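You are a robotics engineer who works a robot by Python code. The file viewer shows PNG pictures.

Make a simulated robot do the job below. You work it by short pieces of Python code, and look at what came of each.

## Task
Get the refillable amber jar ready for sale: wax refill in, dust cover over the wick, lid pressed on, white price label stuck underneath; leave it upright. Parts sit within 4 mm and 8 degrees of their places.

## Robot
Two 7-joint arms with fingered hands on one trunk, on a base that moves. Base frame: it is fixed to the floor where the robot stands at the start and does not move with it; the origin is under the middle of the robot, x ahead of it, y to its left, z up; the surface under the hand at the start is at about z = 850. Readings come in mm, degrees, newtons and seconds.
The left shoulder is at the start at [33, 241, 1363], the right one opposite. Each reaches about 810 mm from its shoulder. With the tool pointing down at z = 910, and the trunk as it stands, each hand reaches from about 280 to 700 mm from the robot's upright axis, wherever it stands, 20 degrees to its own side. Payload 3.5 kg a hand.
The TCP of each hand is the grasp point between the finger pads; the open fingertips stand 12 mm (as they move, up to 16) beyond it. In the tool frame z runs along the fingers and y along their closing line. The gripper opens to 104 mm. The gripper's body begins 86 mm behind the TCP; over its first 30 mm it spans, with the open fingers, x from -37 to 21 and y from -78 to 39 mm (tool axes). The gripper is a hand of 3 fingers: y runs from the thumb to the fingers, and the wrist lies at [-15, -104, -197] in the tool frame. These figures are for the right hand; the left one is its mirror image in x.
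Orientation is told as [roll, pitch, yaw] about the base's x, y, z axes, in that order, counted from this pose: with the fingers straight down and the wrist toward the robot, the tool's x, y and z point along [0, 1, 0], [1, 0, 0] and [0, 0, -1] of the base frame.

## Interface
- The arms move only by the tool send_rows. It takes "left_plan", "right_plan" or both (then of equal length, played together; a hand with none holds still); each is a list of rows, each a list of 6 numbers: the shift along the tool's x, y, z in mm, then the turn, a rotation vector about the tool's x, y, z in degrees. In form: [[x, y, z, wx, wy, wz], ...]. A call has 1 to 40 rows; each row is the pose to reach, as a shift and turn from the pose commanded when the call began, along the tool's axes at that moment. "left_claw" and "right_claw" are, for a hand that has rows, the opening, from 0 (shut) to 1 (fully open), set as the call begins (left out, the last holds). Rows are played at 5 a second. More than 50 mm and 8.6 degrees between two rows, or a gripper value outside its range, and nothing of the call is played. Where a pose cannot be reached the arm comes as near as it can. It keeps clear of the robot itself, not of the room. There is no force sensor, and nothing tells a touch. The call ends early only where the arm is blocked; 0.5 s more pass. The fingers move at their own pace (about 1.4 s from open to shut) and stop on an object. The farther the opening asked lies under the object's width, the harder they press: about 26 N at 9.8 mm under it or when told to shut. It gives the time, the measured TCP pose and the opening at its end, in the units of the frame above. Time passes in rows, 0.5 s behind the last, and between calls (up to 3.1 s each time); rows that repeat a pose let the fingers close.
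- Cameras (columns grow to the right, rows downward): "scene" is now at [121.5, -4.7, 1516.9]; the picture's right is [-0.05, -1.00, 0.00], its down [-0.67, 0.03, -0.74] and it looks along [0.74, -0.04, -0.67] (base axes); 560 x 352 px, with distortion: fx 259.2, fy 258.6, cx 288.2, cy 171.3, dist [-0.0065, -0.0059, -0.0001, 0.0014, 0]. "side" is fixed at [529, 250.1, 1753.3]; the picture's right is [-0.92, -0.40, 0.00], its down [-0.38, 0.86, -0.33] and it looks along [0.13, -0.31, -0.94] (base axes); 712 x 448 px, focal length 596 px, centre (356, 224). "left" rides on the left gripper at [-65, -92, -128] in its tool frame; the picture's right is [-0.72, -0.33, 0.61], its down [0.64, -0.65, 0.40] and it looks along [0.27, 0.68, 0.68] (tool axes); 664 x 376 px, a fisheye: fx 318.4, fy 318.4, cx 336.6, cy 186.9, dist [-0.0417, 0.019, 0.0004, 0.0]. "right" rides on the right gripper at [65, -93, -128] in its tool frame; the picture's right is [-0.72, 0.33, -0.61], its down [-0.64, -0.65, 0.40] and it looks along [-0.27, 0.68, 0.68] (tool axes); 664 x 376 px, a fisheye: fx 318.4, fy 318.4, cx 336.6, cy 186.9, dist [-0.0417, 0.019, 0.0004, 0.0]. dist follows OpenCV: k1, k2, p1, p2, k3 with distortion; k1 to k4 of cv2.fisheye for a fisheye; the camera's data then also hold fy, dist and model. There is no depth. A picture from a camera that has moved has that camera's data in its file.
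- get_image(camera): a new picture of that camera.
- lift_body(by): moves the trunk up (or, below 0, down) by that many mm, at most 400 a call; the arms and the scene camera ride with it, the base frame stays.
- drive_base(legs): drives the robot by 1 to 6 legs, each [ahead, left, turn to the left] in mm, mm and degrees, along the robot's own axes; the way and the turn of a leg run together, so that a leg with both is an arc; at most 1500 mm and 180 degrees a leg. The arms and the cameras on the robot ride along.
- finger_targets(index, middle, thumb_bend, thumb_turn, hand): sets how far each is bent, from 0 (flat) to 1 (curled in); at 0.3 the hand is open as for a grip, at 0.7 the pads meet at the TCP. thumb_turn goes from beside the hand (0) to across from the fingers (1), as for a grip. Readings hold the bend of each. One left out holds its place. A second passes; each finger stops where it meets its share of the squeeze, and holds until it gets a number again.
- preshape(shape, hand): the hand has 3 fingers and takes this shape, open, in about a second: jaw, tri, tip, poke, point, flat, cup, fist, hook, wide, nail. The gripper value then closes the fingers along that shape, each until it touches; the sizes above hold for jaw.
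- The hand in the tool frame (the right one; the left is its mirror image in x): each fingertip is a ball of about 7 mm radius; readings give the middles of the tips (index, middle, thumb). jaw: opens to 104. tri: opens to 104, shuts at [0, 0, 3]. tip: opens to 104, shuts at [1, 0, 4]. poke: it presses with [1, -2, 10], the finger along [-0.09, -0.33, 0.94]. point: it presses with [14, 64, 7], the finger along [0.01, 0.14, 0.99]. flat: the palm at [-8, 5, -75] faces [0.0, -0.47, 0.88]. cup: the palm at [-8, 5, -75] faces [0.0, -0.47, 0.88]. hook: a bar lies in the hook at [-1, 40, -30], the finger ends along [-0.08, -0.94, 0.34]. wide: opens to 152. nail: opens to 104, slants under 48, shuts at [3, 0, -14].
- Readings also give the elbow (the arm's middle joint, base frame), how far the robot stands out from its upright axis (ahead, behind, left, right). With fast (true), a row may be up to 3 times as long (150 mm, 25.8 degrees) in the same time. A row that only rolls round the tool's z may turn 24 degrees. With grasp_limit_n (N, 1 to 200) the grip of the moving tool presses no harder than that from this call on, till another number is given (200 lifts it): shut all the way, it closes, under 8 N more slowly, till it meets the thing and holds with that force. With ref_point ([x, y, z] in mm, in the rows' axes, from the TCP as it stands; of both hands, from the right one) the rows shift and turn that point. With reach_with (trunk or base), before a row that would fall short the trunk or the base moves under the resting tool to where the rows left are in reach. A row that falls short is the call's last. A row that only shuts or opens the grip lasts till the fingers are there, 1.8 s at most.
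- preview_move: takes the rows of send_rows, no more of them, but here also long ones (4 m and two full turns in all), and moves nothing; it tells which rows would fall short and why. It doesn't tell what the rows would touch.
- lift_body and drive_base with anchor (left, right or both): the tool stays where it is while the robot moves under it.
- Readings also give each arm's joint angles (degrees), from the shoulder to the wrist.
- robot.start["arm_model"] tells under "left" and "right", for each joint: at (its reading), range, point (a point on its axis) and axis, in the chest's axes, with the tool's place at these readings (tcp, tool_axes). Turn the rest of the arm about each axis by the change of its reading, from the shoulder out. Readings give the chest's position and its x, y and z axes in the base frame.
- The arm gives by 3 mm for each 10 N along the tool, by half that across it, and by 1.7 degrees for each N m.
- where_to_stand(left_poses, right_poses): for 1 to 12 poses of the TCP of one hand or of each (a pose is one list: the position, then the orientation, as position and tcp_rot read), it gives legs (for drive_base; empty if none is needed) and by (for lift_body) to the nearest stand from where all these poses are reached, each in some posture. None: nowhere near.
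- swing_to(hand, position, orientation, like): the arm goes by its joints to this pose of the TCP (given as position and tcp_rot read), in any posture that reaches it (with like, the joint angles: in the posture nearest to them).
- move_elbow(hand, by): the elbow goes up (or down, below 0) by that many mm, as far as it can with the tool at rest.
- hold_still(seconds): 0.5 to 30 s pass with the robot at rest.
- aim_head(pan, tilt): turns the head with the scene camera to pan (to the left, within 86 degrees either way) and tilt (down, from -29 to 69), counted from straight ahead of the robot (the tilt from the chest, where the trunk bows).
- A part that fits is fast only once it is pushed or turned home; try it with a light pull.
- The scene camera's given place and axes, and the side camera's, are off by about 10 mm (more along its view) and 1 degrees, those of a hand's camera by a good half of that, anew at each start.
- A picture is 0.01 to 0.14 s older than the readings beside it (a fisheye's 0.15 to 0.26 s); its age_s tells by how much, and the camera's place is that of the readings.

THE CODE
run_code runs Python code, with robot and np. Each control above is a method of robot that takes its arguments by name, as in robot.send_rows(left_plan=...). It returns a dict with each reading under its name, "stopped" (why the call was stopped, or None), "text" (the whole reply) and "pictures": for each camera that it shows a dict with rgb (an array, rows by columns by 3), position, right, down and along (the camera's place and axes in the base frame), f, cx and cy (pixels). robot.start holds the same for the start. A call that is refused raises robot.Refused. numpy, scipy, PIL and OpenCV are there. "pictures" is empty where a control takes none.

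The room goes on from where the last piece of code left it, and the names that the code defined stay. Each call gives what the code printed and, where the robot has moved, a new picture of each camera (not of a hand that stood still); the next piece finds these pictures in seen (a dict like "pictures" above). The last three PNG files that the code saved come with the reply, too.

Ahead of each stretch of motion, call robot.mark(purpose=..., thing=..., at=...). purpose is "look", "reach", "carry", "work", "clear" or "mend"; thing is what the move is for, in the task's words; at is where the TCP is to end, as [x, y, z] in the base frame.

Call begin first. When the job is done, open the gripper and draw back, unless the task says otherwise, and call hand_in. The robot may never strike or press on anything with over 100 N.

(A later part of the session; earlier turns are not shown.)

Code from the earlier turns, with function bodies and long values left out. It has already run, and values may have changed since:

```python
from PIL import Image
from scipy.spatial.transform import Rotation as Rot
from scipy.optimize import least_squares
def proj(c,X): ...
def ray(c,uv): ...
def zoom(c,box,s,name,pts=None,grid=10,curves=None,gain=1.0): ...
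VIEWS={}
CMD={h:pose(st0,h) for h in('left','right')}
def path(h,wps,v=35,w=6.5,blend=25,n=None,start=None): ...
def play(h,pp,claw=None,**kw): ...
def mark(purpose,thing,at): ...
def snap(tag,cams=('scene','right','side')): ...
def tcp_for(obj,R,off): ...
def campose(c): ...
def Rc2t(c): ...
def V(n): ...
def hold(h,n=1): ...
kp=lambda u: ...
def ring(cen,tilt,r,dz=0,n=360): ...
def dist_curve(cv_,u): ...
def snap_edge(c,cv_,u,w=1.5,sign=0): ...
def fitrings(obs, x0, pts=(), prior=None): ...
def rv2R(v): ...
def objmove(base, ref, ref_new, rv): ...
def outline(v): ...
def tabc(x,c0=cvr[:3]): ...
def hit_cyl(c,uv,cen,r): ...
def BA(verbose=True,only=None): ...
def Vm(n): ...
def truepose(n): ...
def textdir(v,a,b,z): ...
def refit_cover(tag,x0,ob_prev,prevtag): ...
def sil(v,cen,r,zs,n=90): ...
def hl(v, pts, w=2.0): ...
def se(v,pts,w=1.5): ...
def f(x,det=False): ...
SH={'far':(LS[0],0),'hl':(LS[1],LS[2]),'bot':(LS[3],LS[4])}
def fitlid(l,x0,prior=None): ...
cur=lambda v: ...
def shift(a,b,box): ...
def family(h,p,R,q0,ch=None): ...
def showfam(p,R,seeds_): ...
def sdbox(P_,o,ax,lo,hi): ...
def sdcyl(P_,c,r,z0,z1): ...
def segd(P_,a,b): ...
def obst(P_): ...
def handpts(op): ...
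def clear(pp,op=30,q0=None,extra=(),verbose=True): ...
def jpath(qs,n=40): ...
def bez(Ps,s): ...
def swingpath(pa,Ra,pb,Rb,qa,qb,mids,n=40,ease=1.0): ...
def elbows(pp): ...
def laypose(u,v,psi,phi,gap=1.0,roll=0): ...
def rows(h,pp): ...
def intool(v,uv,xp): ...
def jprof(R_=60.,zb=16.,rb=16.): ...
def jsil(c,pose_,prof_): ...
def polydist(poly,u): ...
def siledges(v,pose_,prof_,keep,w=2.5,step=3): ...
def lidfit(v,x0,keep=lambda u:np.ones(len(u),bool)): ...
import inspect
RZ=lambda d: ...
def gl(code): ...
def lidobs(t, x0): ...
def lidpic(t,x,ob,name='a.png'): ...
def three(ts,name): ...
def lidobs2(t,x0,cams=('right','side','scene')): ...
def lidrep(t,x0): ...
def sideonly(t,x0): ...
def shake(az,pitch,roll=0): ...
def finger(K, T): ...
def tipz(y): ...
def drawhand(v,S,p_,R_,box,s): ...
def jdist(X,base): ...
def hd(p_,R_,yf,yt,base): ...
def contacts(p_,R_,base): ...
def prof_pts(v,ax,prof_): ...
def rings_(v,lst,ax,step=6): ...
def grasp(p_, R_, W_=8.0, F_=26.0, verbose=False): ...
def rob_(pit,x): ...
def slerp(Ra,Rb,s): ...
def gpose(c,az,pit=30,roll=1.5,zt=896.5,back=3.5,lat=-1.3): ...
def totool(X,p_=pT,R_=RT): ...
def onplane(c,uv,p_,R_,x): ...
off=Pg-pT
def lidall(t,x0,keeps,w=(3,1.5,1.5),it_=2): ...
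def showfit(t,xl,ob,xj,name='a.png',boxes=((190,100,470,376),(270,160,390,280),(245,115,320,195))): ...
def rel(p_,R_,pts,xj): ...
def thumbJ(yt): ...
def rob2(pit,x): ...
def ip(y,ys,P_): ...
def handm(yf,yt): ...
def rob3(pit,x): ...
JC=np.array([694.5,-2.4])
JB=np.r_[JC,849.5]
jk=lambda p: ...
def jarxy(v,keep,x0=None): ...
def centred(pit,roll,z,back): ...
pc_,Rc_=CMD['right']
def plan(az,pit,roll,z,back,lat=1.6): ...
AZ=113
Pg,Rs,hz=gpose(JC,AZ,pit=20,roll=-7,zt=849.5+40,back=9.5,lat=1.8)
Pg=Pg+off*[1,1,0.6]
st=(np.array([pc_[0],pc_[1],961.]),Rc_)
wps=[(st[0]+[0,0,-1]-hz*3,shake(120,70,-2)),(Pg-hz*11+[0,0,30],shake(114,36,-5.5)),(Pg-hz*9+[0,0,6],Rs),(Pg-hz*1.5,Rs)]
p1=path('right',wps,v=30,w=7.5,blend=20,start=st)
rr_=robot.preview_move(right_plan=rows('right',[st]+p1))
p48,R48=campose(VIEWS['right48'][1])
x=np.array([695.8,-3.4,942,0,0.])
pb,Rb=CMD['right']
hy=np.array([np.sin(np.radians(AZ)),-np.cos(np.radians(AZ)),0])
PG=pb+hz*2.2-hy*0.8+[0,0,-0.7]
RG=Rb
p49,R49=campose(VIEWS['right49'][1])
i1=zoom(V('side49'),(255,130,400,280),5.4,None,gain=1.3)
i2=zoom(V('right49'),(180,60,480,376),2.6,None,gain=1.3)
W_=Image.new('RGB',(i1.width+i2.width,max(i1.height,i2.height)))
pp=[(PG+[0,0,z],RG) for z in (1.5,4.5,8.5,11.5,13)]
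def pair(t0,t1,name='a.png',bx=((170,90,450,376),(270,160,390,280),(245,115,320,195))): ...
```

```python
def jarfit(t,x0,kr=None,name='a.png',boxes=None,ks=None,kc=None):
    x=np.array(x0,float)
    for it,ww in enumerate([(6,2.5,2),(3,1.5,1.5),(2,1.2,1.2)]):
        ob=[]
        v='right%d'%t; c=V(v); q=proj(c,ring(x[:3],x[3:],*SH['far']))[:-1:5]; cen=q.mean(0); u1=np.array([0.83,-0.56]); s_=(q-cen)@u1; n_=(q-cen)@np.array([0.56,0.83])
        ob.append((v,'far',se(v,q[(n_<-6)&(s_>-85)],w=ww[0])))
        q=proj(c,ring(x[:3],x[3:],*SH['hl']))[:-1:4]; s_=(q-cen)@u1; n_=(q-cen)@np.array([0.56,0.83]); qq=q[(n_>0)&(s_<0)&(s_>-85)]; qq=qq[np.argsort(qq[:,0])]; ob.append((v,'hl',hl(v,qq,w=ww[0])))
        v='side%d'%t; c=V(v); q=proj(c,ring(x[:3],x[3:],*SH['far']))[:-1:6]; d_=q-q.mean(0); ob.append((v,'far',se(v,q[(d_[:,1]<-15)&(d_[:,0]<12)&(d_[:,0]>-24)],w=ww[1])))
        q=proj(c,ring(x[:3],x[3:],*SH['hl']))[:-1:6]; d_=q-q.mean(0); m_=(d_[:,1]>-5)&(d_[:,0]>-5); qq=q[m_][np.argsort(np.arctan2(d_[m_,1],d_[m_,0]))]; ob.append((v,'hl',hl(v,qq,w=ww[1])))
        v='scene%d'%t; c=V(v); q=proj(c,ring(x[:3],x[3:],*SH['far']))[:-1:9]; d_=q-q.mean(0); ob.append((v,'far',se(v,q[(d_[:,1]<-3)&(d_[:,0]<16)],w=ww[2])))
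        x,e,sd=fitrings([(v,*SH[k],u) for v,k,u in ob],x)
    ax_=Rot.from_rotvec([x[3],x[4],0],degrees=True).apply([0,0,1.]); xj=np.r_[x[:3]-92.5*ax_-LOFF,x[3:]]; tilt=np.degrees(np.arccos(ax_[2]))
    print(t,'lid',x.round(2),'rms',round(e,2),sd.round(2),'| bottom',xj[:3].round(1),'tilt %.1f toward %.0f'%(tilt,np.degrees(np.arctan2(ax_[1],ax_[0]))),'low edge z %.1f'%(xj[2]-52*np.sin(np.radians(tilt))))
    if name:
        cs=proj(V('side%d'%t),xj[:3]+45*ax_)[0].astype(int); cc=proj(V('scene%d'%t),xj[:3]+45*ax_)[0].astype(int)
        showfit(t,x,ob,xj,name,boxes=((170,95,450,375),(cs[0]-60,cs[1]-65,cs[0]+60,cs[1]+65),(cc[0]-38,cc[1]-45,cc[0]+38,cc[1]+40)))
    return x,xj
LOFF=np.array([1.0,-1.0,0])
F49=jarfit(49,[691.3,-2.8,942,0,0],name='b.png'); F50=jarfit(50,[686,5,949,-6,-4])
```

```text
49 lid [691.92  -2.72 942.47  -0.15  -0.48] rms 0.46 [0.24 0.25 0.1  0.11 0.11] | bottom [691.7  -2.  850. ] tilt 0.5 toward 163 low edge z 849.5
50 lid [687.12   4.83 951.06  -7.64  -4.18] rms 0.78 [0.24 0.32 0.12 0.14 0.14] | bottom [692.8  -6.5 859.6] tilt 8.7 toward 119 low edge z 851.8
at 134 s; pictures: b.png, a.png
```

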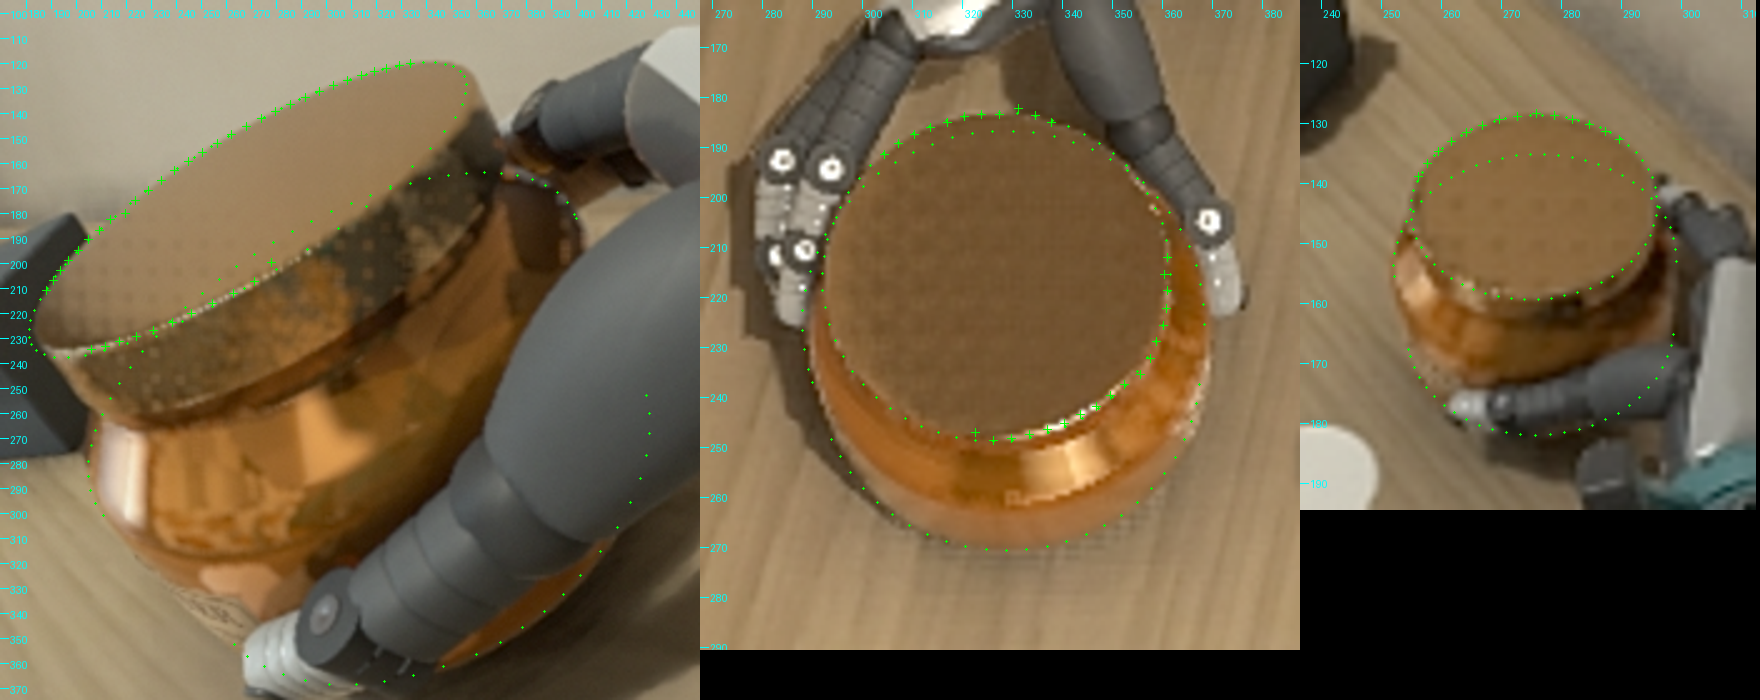

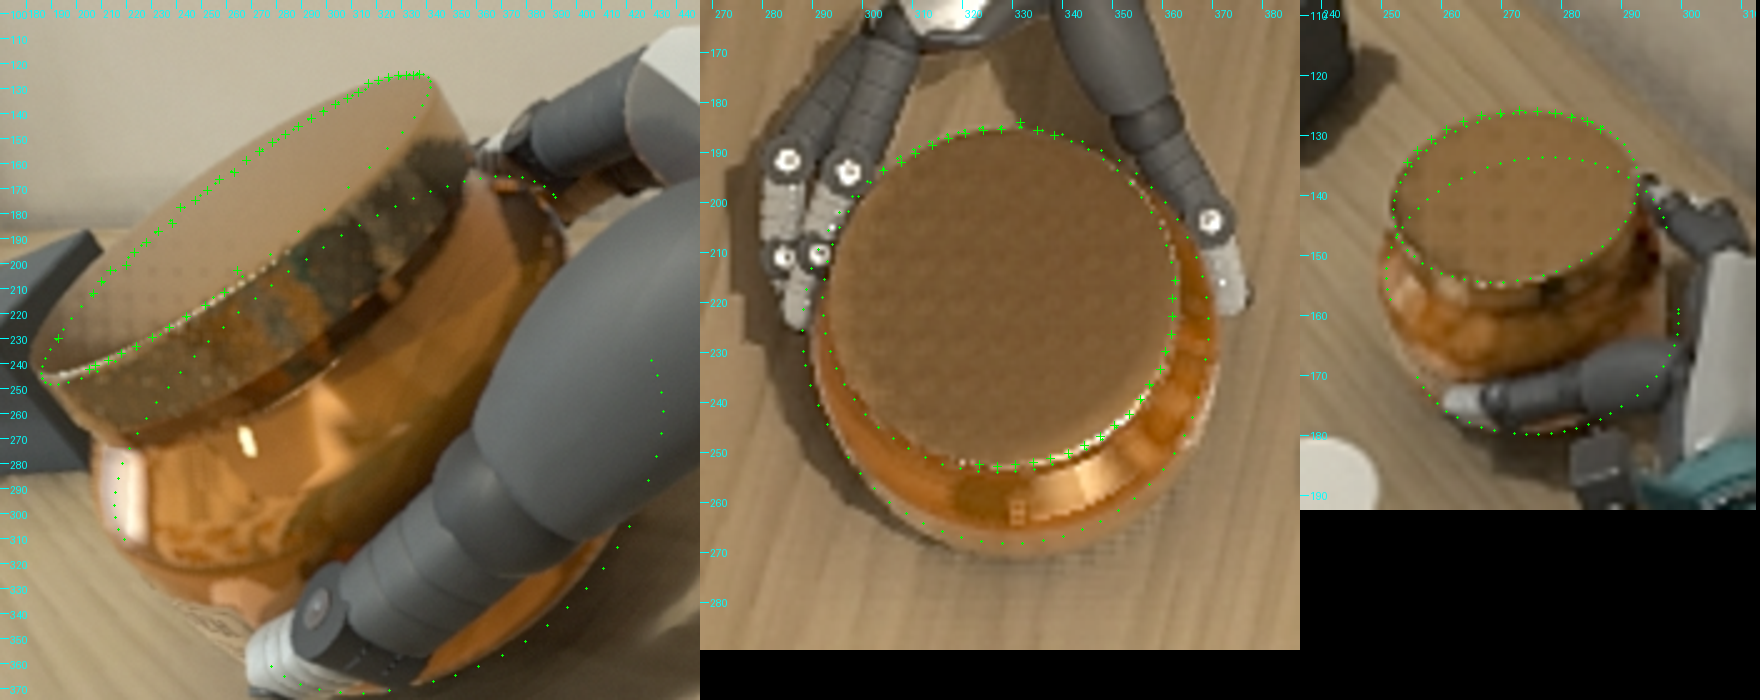

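```python
def lidpose(xj): 
    Q=Rot.from_rotvec([xj[3],xj[4],0],degrees=True).as_matrix(); return np.r_[xj[:3]+Q@(LOFF+[0,0,92.5]),xj[3:5]]
def occl(v,p_,R_,S,pts,margin=2.0):
    c=V(v); X=np.array([s[0] for s in S])@R_.T+p_; rr=np.array([s[1] for s in S])+margin
    d=ray(c,pts); d/=np.linalg.norm(d,axis=1)[:,None]; w_=X-c['position']; t_=d@w_.T; D=np.sqrt(np.maximum((w_**2).sum(1)[None]-t_**2,0)); return (D<rr[None]).any(1)
def gather(t,xj,ww,cams,S):
    xl=lidpose(xj); ob=[]; sil_=[]; p_,R_=campose(VIEWS['right%d'%t][1])
    for cam in cams:
        v=cam+str(t); c=V(v); w_=ww[cam]
        q=proj(c,ring(xl[:3],xl[3:],*SH['far']))[:-1:{'right':5,'side':5,'scene':8}[cam]]; cen=q.mean(0); d_=q-cen
        if cam=='right':
            s_=d_@[0.83,-0.56]; n_=d_@[0.56,0.83]; ob.append((v,'far',se(v,q[(n_<-6)&(s_>-60)],w=w_)))
            q=proj(c,ring(xl[:3],xl[3:],*SH['hl']))[:-1:4]; d_=q-cen; s_=d_@[0.83,-0.56]; n_=d_@[0.56,0.83]; qq=q[(n_>0)&(s_<0)&(s_>-85)]; qq=qq[np.argsort(qq[:,0])]; ob.append((v,'hl',hl(v,qq,w=w_)))
        if cam=='side':
            ob.append((v,'far',se(v,q[(d_[:,1]<-15)&(d_[:,0]<10)&(d_[:,0]>-24)],w=w_)))
            q=proj(c,ring(xl[:3],xl[3:],*SH['hl']))[:-1:5]; d_=q-cen; m_=(d_[:,1]>3)&(d_[:,0]>-5); qq=q[m_][np.argsort(np.arctan2(d_[m_,1],d_[m_,0]))]; ob.append((v,'hl',hl(v,qq,w=w_)))
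        if cam=='scene': ob.append((v,'far',se(v,q[(d_[:,1]<-3)&(d_[:,0]<16)],w=w_)))
        keep={'right':lambda u:u[0]<cen[0]-20 and u[1]>cen[1]+95,'side':lambda u:u[1]>cen[1]+8,'scene':lambda u:u[0]<cen[0]-10 and u[1]>cen[1]+8}[cam]
        u=siledges(v,xj,pf3,keep,w=w_+0.5,step={'right':5,'side':3,'scene':2}[cam])
        if len(u): u=u[~occl(v,p_,R_,S,u,3.5)]
        if len(u): sil_.append((v,u))
    return ob,sil_
def jfit(t,x0,cams=('right','side','scene'),name='a.png',fix=None,S=None):
    x=np.r_[np.array(x0,float),np.zeros(3)]; S=S or handm(57,70.7)
    for ww in [dict(right=6,side=2.5,scene=2),dict(right=3.5,side=1.6,scene=1.4),dict(right=2.5,side=1.3,scene=1.2)]:
        ob,sil_=gather(t,x[:5],ww,[k for k in cams if k!='right'],S)
        if 'right' in cams:
            o2,s2=gather(t,x[:5]+np.r_[x[5:],0,0],ww,['right'],S); ob+=o2; sil_+=s2
        def f_(a):
            out=[]
            for v,k,u in ob:
                xl=lidpose(a[:5]+(np.r_[a[5:],0,0] if v.startswith('right') else 0)); out.append(dist_curve(proj(V(v),ring(xl[:3],xl[3:],*SH[k])),u)*(0.5 if v.startswith('right') else 1))
            for v,u in sil_: out.append(polydist(jsil(V(v),a[:5]+(np.r_[a[5:],0,0] if v.startswith('right') else 0),pf3),u)*(0.5 if v.startswith('right') else 1))
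            out.append(a[5:]*0.3)
            if fix is not None: out.append(fix(a))
            return np.concatenate(out)
        s=least_squares(lambda d:f_(x+d),np.zeros(8),loss='soft_l1',f_scale=.4,x_scale=1.0,jac=lambda d:np.stack([(f_(x+d+e*0.05)-f_(x+d-e*0.05))/0.1 for e in np.eye(8)],1),max_nfev=15); x=x+s.x
    ax_=Rot.from_rotvec([x[3],x[4],0],degrees=True).apply([0,0,1.]); tilt=np.degrees(np.arccos(ax_[2]))
    print(t,cams,'bottom',x[:3].round(1),'txy',x[3:5].round(1),'tilt %.1f toward %.0f'%(tilt,np.degrees(np.arctan2(ax_[1],ax_[0]))),'low edge %.1f'%(x[2]-52*np.sin(np.radians(tilt))),'handoff',x[5:].round(1),'rms %.2f'%np.sqrt(np.mean(s.fun**2)))
    if name:
        W_=Image.new('RGB',(1760,700)); x_=0; cs=proj(V('side%d'%t),x[:3]+45*ax_)[0].astype(int); cc=proj(V('scene%d'%t),x[:3]+45*ax_)[0].astype(int)
        for cam,box,s_ in zip(('right','side','scene'),((170,95,450,375),(cs[0]-60,cs[1]-65,cs[0]+60,cs[1]+65),(cc[0]-38,cc[1]-45,cc[0]+38,cc[1]+40)),(2.5,5,6)):
            v=cam+str(t); xx=x[:5]+(np.r_[x[5:],0,0] if cam=='right' else 0); xl=lidpose(xx); pts=[u for vv,k,u in ob if vv==v]+[u for vv,u in sil_ if vv==v]
            im=zoom(V(v),box,s_,None,gain=1.3,pts=np.concatenate(pts) if pts else None,curves=[proj(V(v),ring(xl[:3],xl[3:],*SH['far']))[::6],jsil(V(v),xx,pf3)[::3]]); W_.paste(im,(x_,0)); x_+=im.width
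        W_.save(name)
    return x[:5]
pf3=[(0,52.0),(12,60),(57.5,60)]
X48=jfit(48,[694.6,-2,849.5,0,0],name=None,S=handm(83,83)); X49=jfit(49,[690.3,-2,849.5,0,0],name='b.png'); X50=jfit(50,[691,-4,857,-6,-3.5])
_=jfit(49,[690.3,-2,849.5,0,0],cams=('side','scene'),name=None); _=jfit(50,[691,-4,857,-6,-3.5],cams=('side','scene'),name=None)
```

```text
48 ('right', 'side', 'scene') bottom [694.8  -2.2 850.5] txy [ 0.  -0.1] tilt 0.1 toward -164 low edge 850.5 handoff [-1.   0.5  0.9] rms 0.55
49 ('right', 'side', 'scene') bottom [690.7  -2.2 850.1] txy [-0.  -0.3] tilt 0.3 toward 173 low edge 849.9 handoff [ 0.8 -0.2 -0.1] rms 0.52
50 ('right', 'side', 'scene') bottom [691.3  -9.5 863.3] txy [-8.7 -4.1] tilt 9.7 toward 115 low edge 854.6 handoff [-0.6 -1.6 -3.2] rms 0.66
49 ('side', 'scene') bottom [690.1  -2.5 850.4] txy [-0.1 -0. ] tilt 0.2 toward 103 low edge 850.2 handoff [0. 0. 0.] rms 0.65
50 ('side', 'scene') bottom [691.4 -10.  864. ] txy [-9.5 -4. ] tilt 10.3 toward 113 low edge 854.7 handoff [0. 0. 0.] rms 0.62
at 134 s; pictures: b.png, a.png
```

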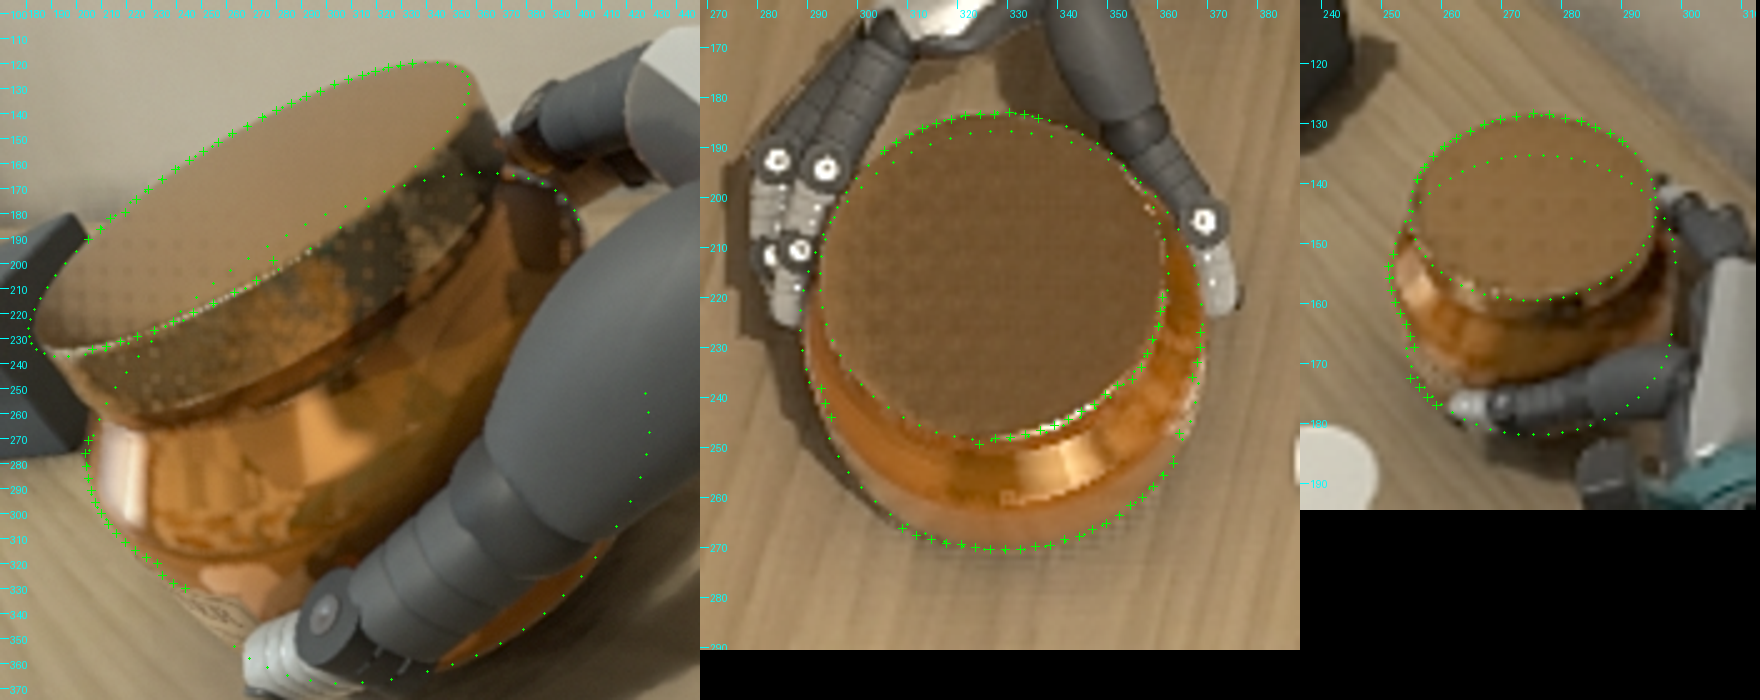

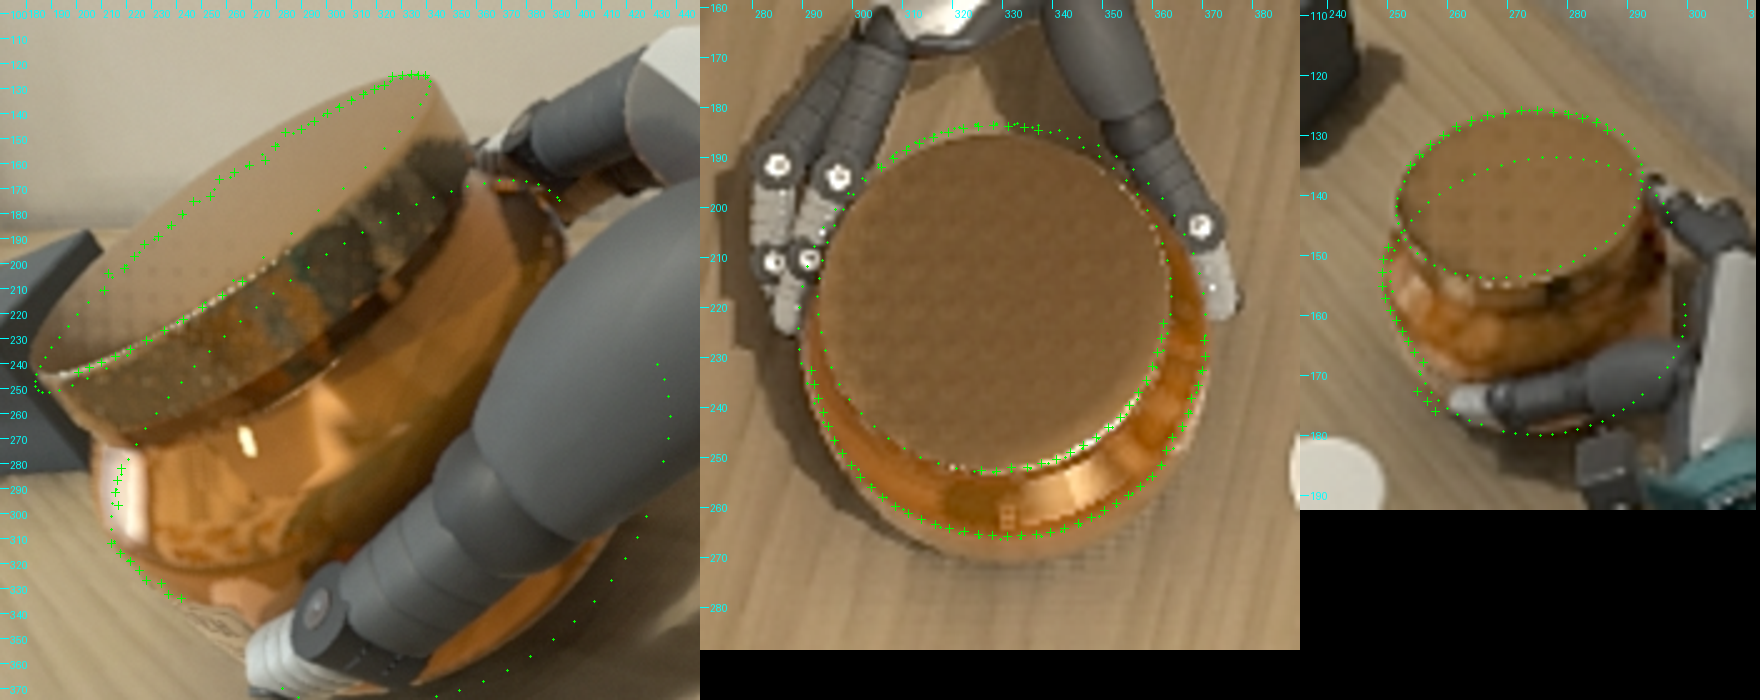

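```python
_src=inspect.getsource(jfit).replace("[dict(right=6,side=2.5,scene=2),dict(right=3.5,side=1.6,scene=1.4),dict(right=2.5,side=1.3,scene=1.2)]","[dict(right=5,side=1.5,scene=1.5),dict(right=3.5,side=1.3,scene=1.3),dict(right=2.5,side=1.1,scene=1.1)]")
exec(_src)
X50=jfit(50,[689.8,-2.2,856.5,-5,-3]); _=jfit(50,X50,cams=('side','scene'),name=None)
```

```text
50 ('right', 'side', 'scene') bottom [688.7  -2.3 859. ] txy [-5.4 -1.6] tilt 5.6 toward 107 low edge 853.9 handoff [-0.3 -1.8 -0.9] rms 0.65
50 ('side', 'scene') bottom [689.9  -0.2 858.4] txy [-3.2 -2.7] tilt 4.2 toward 130 low edge 854.6 handoff [0. 0. 0.] rms 0.50
at 134 s; pictures: a.png
```

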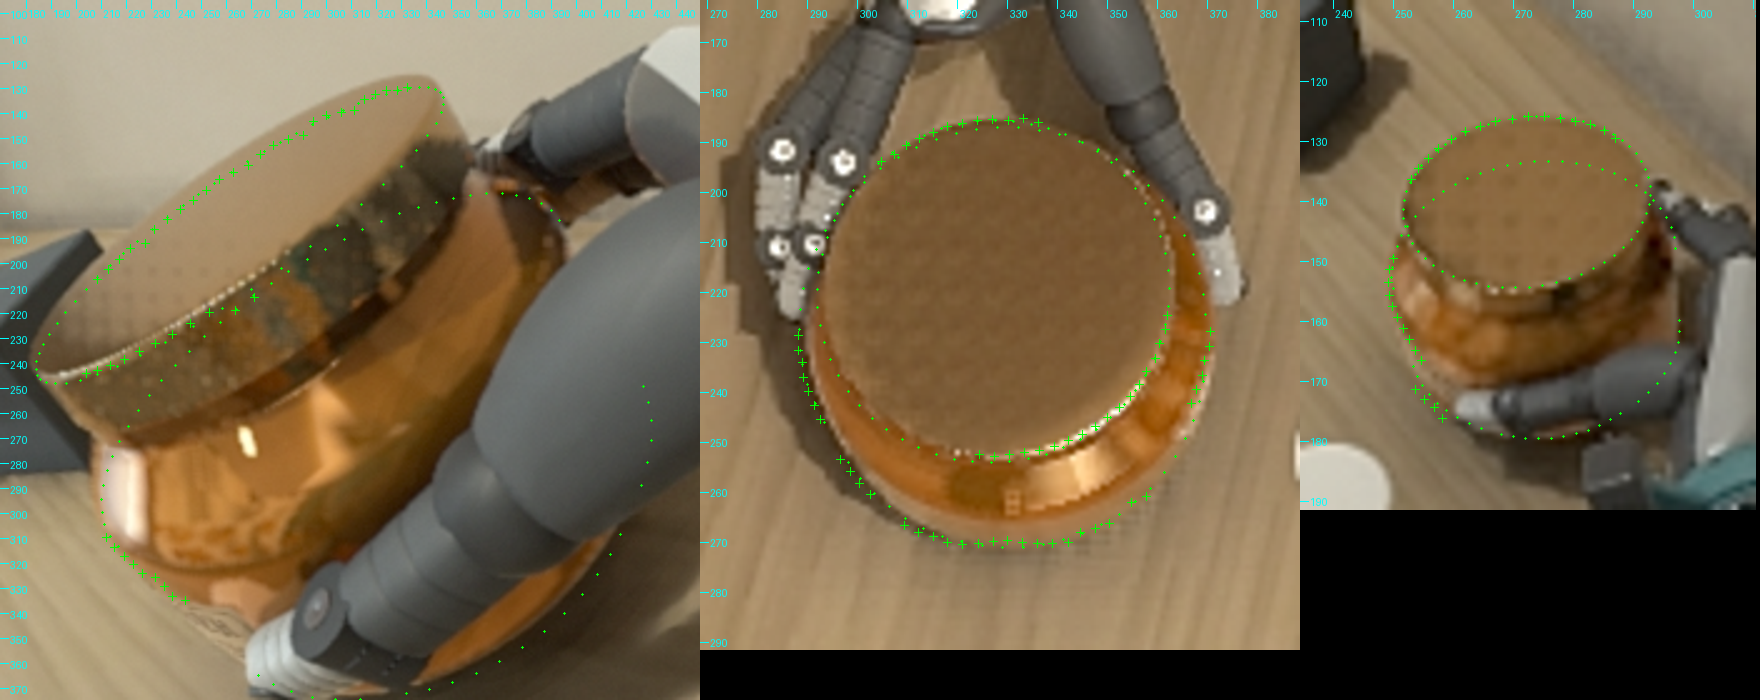

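```python
zoom(V('right50'),(175,110,425,376),5.4,'a.png',gain=1.3)
zoom(V('side50'),(278,175,385,280),12,'b.png',gain=1.4)
zoom(V('scene50'),(240,115,315,190),14,'c.png',gain=1.6)
```

```text
at 134 s; pictures: a.png, b.png, c.png
```

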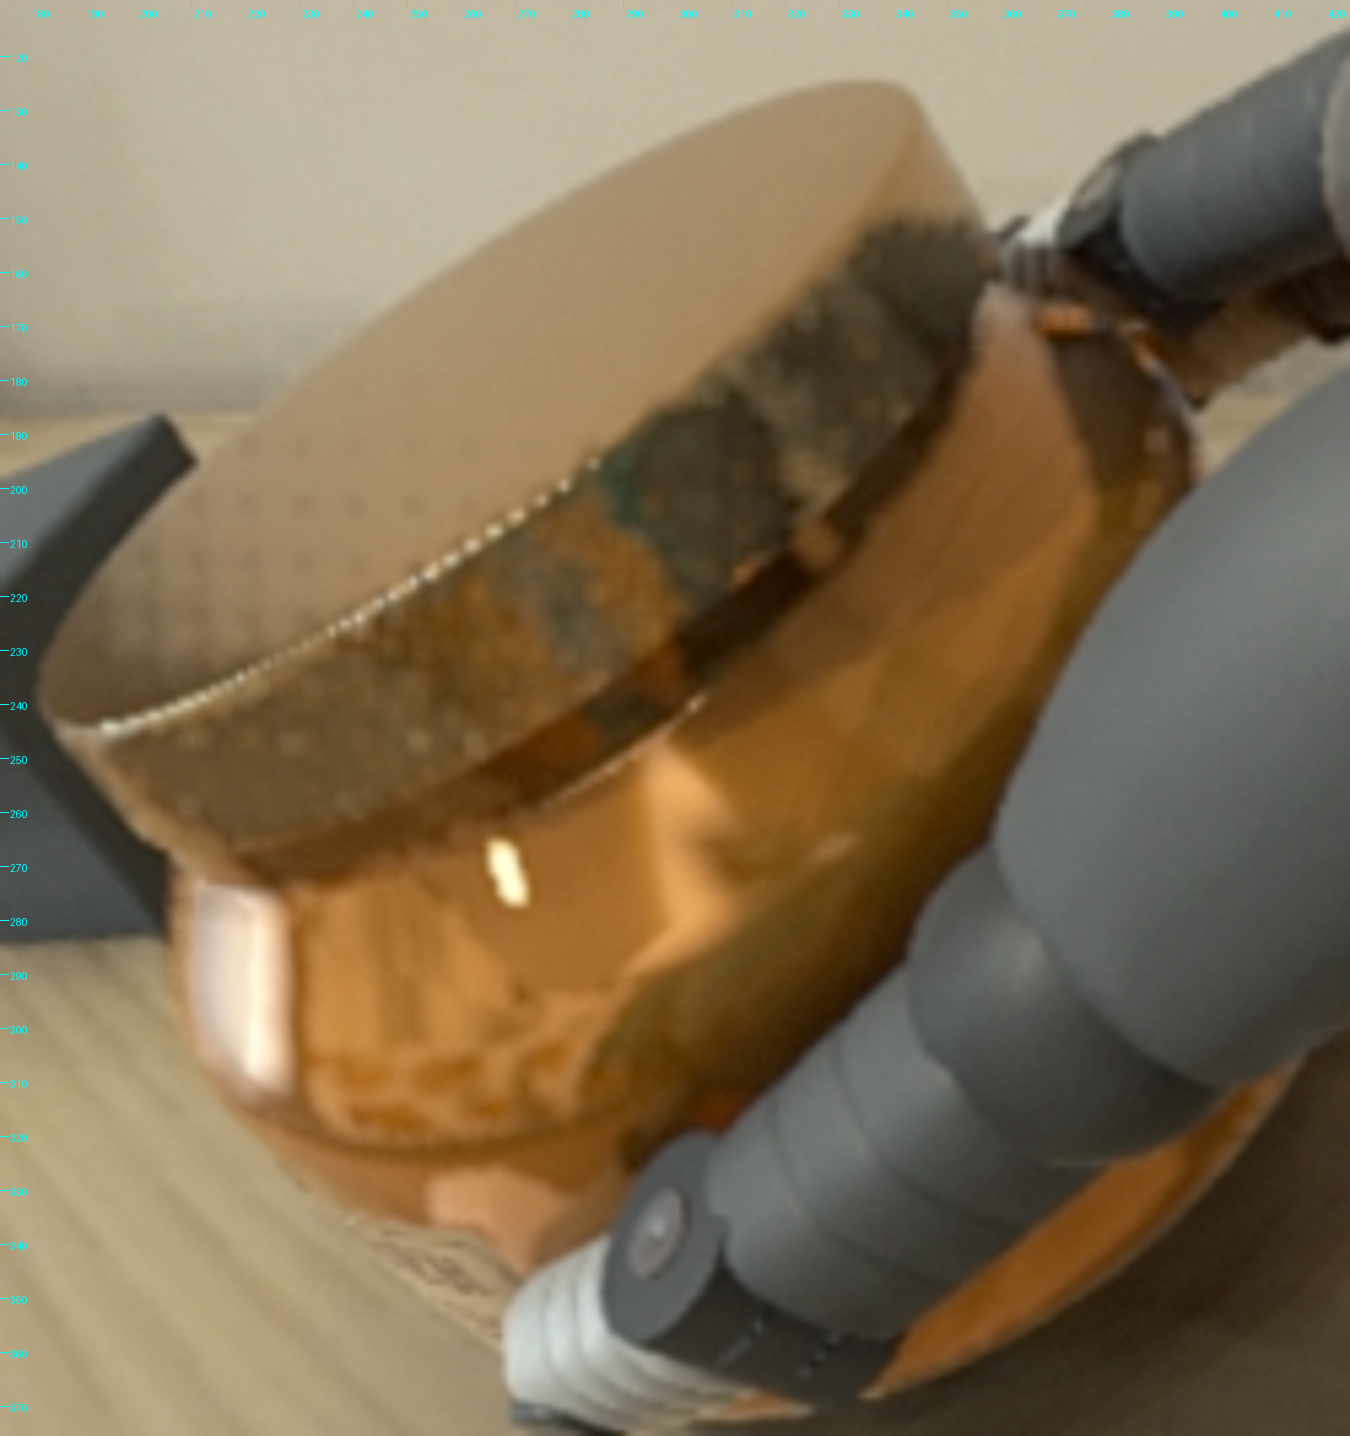

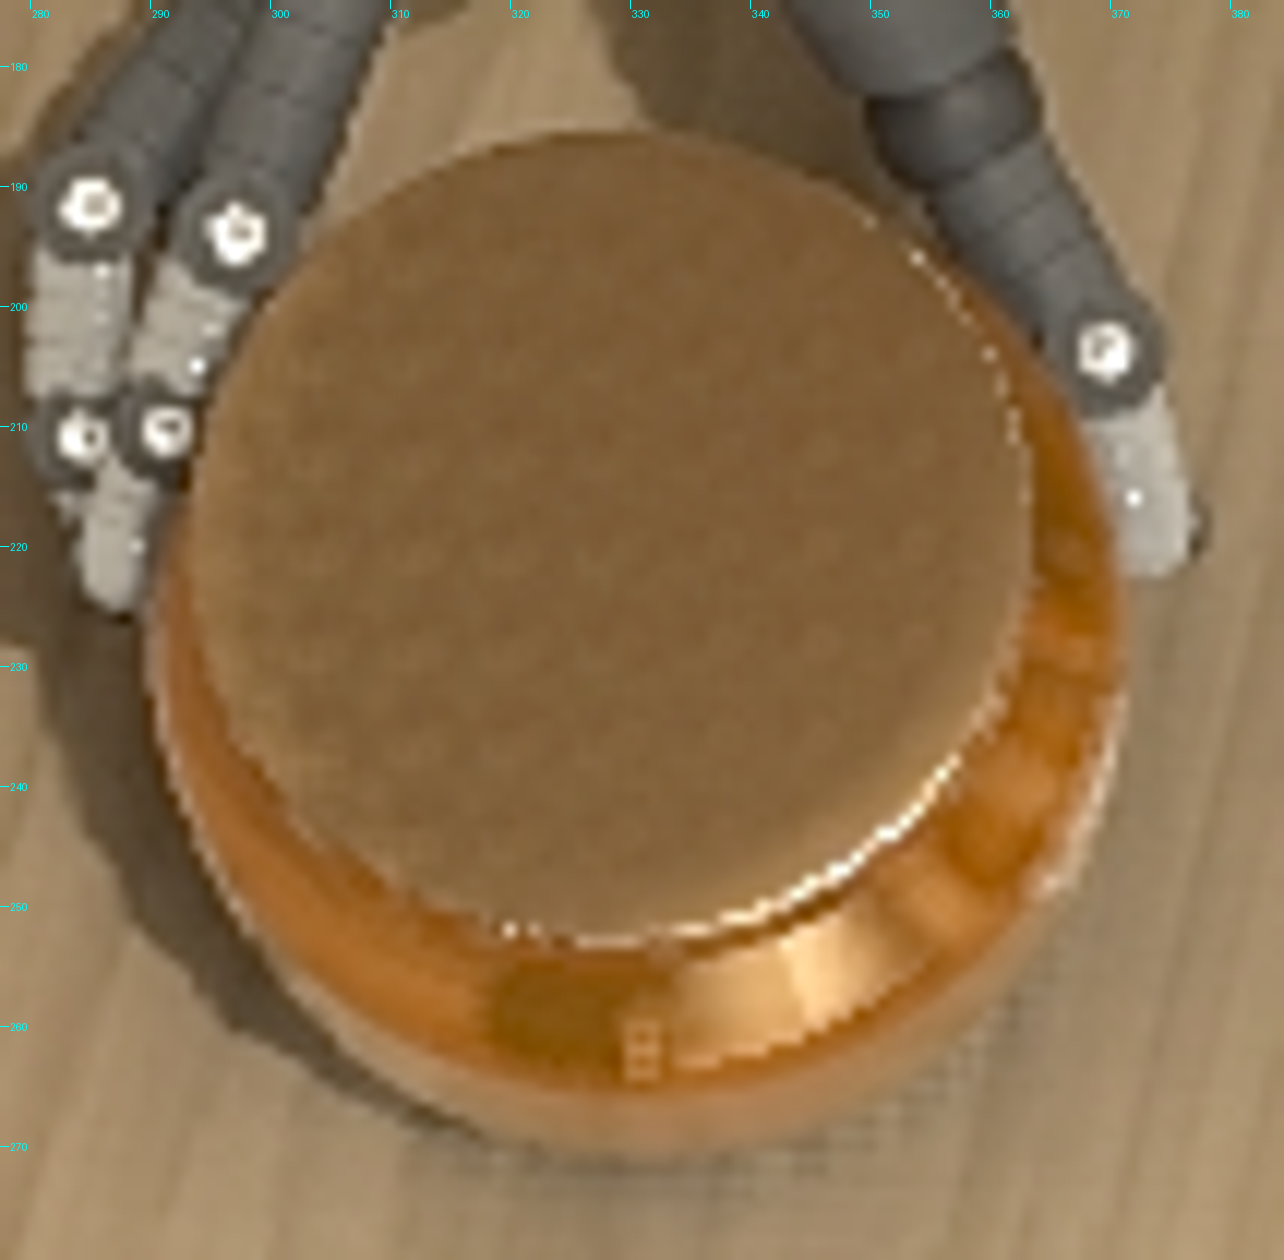

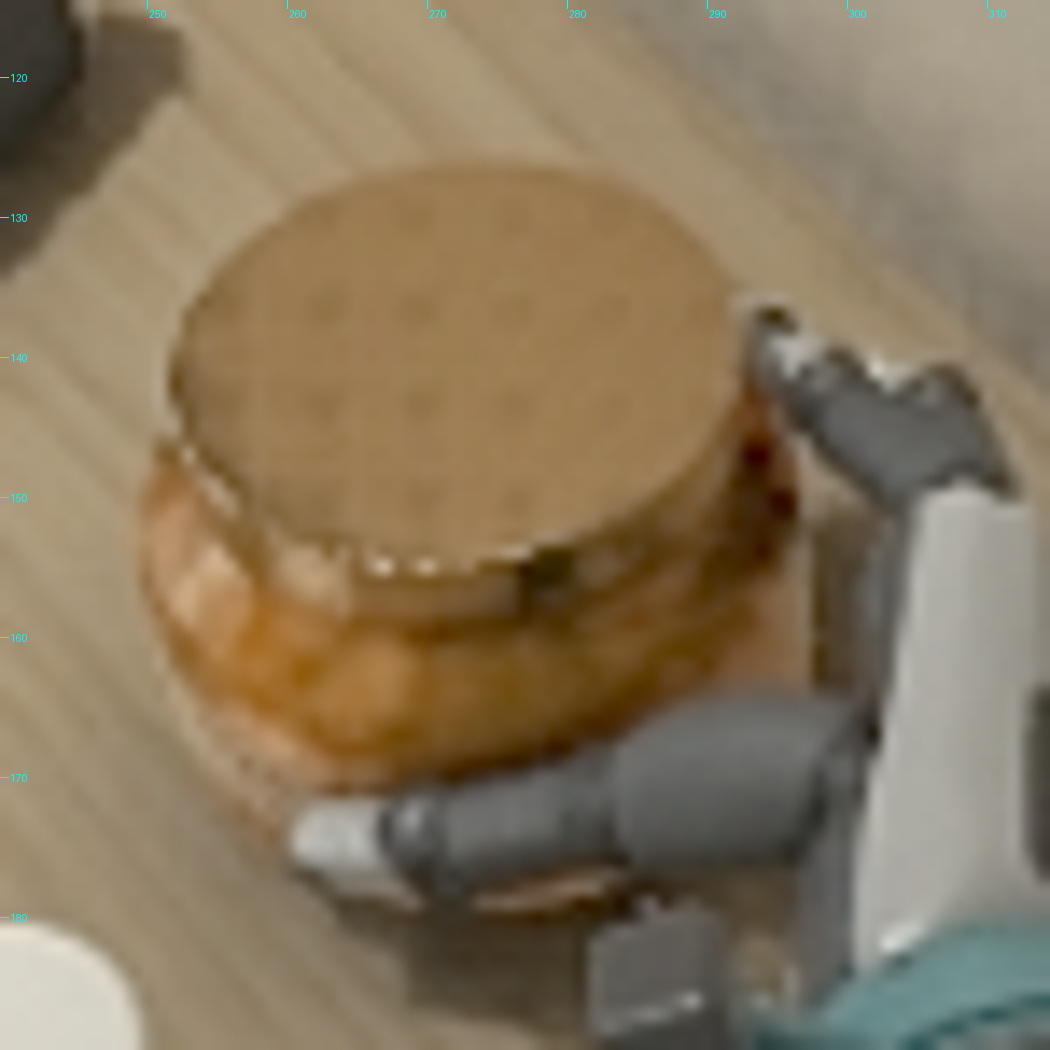

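```python
cvt=lambda pts,o,s:np.array(pts,float)/s+np.array(o)-0.5
A_=lambda p:cvt(p,(175,110),5.4); B_=lambda p:cvt(p,(278,175),12); C_=lambda p:cvt(p,(240,115),14)
ob=[('right50','far',se('right50',A_([(850,80),(760,102),(660,145),(560,197),(460,262),(360,332),(280,392),(150,503),(90,580),(45,665)]),w=2)),
    ('right50','hl',A_([(110,727),(200,697),(335,630),(430,572),(495,530),(565,485),(593,463)])),
    ('right50','bot',A_([(250,847),(350,817),(470,767),(580,700),(680,630),(790,548)])),
    ('side50','far',B_([(600,128),(500,140),(400,178),(330,222),(700,137),(800,172)])),
    ('side50','hl',B_([(918,257),(990,353),(1015,435),(945,772),(890,832),(830,877),(750,915),(690,931),(600,940),(512,930)])),
    ('scene50','far',C_([(480,160),(380,173),(290,212),(215,285),(172,360),(580,172),(670,215),(725,280)])),
    ('scene50','hl',C_([(187,453),(220,492),(383,566),(428,566),(515,551)]))]
sl=[('right50',A_([(870,1398),(1000,1345),(1120,1265),(1220,1165),(1300,1060),(230,1105),(300,1185)])),
    ('side50',B_([(143,650),(160,770),(205,870),(260,955),(340,1040),(440,1110),(540,1148),(640,1160),(740,1145),(850,1100),(960,1010),(1060,890),(1110,780),(1127,640),(1115,520)])),
    ('scene50',C_([(137,540),(152,610),(200,725),(250,825),(560,910),(640,893),(812,620)]))]
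def solve(ob,sl,x0,wh=0.5):
    def f_(a):
        out=[]
        for v,k,u in ob:
            xl=lidpose(a[:5]+(np.r_[a[5:],0,0] if v.startswith('right') else 0)); out.append(dist_curve(proj(V(v),ring(xl[:3],xl[3:],*SH[k])),u)*(wh if v.startswith('right') else 1))
        for v,u in sl: out.append(polydist(jsil(V(v),a[:5]+(np.r_[a[5:],0,0] if v.startswith('right') else 0),pf3),u)*(wh if v.startswith('right') else 1))
        out.append(a[5:]*0.3); return out
    g_=lambda a:np.concatenate(f_(a)); x=np.r_[x0,0,0,0.]
    s=least_squares(lambda d:g_(x+d),np.zeros(8),loss='soft_l1',f_scale=.5,jac=lambda d:np.stack([(g_(x+d+e*0.05)-g_(x+d-e*0.05))/0.1 for e in np.eye(8)],1),max_nfev=30); x=x+s.x
    ax_=Rot.from_rotvec([x[3],x[4],0],degrees=True).apply([0,0,1.]); tilt=np.degrees(np.arccos(ax_[2]))
    print('bottom',x[:3].round(1),'txy',x[3:5].round(1),'tilt %.1f toward %.0f'%(tilt,np.degrees(np.arctan2(ax_[1],ax_[0]))),'low edge %.1f'%(x[2]-52*np.sin(np.radians(tilt))),'handoff',x[5:].round(1),'rms %.2f'%np.sqrt(np.mean(s.fun**2)))
    return x,f_(x)
x,rs=solve(ob,sl,[689.8,-2.2,856.5,-5,-3]); X50=x[:5]
for a,b in zip(ob+sl,rs): print(a[0],b.round(1))
_=solve([o_ for o_ in ob if o_[0][0]=='s'],sl[1:],X50)
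_=solve([o_ for o_ in ob if o_[0][0]=='r'],sl[:1],X50)
```

```text
bottom [688.6  -2.2 859.5] txy [-4.2 -2.3] tilt 4.8 toward 118 low edge 855.2 handoff [0.1 0.3 1.2] rms 0.47
right50 [-0.5 -0.4 -0.4 -0.3 -0.1 -0.   0.6 -0.1 -0.   0.2]
right50 [-0.1 -0.1 -0.3 -0.4 -0.5 -0.9 -0.8]
right50 [ 1.   1.   0.4  0.5  0.4 -0.3]
side50 [ 0.3 -0.  -0.2 -0.6  0.3  0.5]
side50 [ 0.2 -0.1  0.3  0.1  0.1 -0.  -0.1 -0.1 -0.1 -0.2]
scene50 [ 0.  -0.1 -0.   0.5  0.1  0.1  0.3  0.4]
scene50 [0.  0.3 0.1 0.2 0.5]
right50 [ 0.6 -0.2 -0.5 -0.6  0.6  0.2  1.4]
side50 [-0.2  0.3  0.1 -0.5 -0.7 -0.2  0.2  0.3  0.  -0.4 -1.2 -0.2  0.9  1.   0.8]
scene50 [ 0.3  0.3 -0.8 -0.3  0.3  1.  -0.2]
bottom [688.3  -2.9 859.4] txy [-4.8 -2. ] tilt 5.2 toward 113 low edge 854.7 handoff [0. 0. 0.] rms 0.39
bottom [688.8  -1.6 860.8] txy [-4.  -2.3] tilt 4.6 toward 119 low edge 856.6 handoff [-0. -0. -0.] rms 0.52
at 134 s; pictures: none, as the robot has not moved
```

```python
base=CMD['right']; ref=X50[:3].copy()
for yaw in [0,4,8]:
    Qt=Rot.from_rotvec([0,0,yaw],degrees=True)*Rot.from_rotvec([-X50[3],-X50[4],0],degrees=True); rv=Qt.as_rotvec(degrees=True)
    tgt=np.array([570.4,-24.7,859.5])
    wps=[objmove(base,ref,ref+(tgt-ref)*0.3+[0,0,4],rv*0.4),objmove(base,ref,ref+(tgt-ref)*0.75+[0,0,4],rv*0.9),objmove(base,ref,tgt,rv)]
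    pp=path('right',wps,v=20,w=3,blend=20)
    full=pp+[objmove(base,ref,tgt-[0,0,14],rv)]
    w1,q1=clear(full,120,verbose=False); print(yaw,{k:v[0] for k,v in w1.items()},q1.round(0),elbows(full)[:,0].max(),robot.preview_move(right_plan=rows('right',full))['text'].split('\n')[0][:170])
```

```text
0 {'wall': 63, 'table': 16, 'jar': -46, 'disp': 153, 'card': 112, 'brace': 61} [ -7.   3. -32.  93. -89. -51. 169.] 491.0 every row is in reach
4 {'wall': 63, 'table': 17, 'jar': -44, 'disp': 148, 'card': 121, 'brace': 63} [ -7.   6. -31.  95. -87. -47. 169.] 492.0 every row is in reach
8 {'wall': 63, 'table': 17, 'jar': -42, 'disp': 143, 'card': 130, 'brace': 66} [ -7.   9. -31.  96. -85. -42. 169.] 494.0 every row is in reach
at 134 s; pictures: scene, side
```

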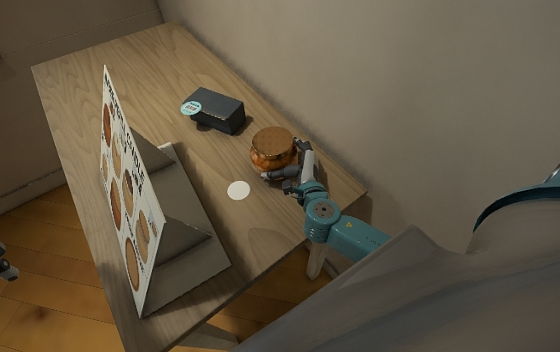

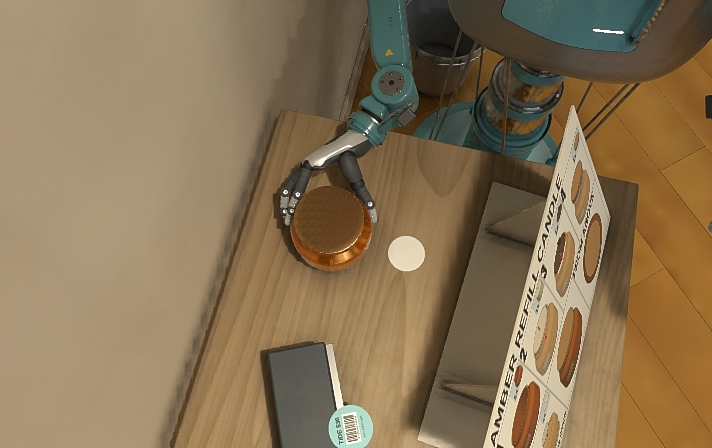

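```python
rv=-np.r_[X50[3:5],0]
wps=[objmove(base,ref,ref+(tgt-ref)*0.3+[0,0,3],rv*0.4),objmove(base,ref,ref+(tgt-ref)*0.75+[0,0,3],rv*0.9),objmove(base,ref,tgt,rv)]
pp=path('right',wps,v=18,w=3,blend=20); print(len(pp))
mark('carry','amber jar onto the white price label',pp[-1][0]-[0,0,9.5])
r=play('right',pp)
o=snap('51')
def overlay(t,xj,name='a.png',cur=True):
    ax_=Rot.from_rotvec([xj[3],xj[4],0],degrees=True).apply([0,0,1.]); xl=lidpose(xj)
    W_=Image.new('RGB',(1900,760)); x_=0; cs=proj(V('side%d'%t),xj[:3]+45*ax_)[0].astype(int); cc=proj(V('scene%d'%t),xj[:3]+45*ax_)[0].astype(int)
    for cam,box,s_ in zip(('right','side','scene'),((170,95,440,375),(cs[0]-55,cs[1]-55,cs[0]+55,cs[1]+55),(cc[0]-35,cc[1]-45,cc[0]+35,cc[1]+40)),(2.5,6.5,7)):
        v=cam+str(t); im=zoom(V(v),box,s_,None,gain=1.3,curves=[proj(V(v),ring(xl[:3],xl[3:],*SH['far']))[::6],jsil(V(v),xj,pf3)[::3]] if cur else None); W_.paste(im,(x_,0)); x_+=im.width
    W_.save(name)
overlay(51,np.r_[tgt,0,0])
```

```text
9
t 135.8 stopped None | right [581.7 -35.7 899.4] uv [352.57 191.2  899.4 ] rot [74.3, -6.2, 24.9] w 106.2 err [-1.32 -0.07 -1.93] [-0.41 -0.08 -0.01]
   q [-5.6, 6.0, -34.5, 96.4, -83.7, -54.0, 165.5] elbow [ 433. -261.  979.] tips [[4.4, 55.9, 2.8], [-11.9, 54.3, 4.9], [-1.1, -70.0, -3.4]] bend [0.32, 0.33, 0.1, 0.97] chest [487.9, -481.7, 1283.2]
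at 136 s; pictures: scene, right, side, a.png
```

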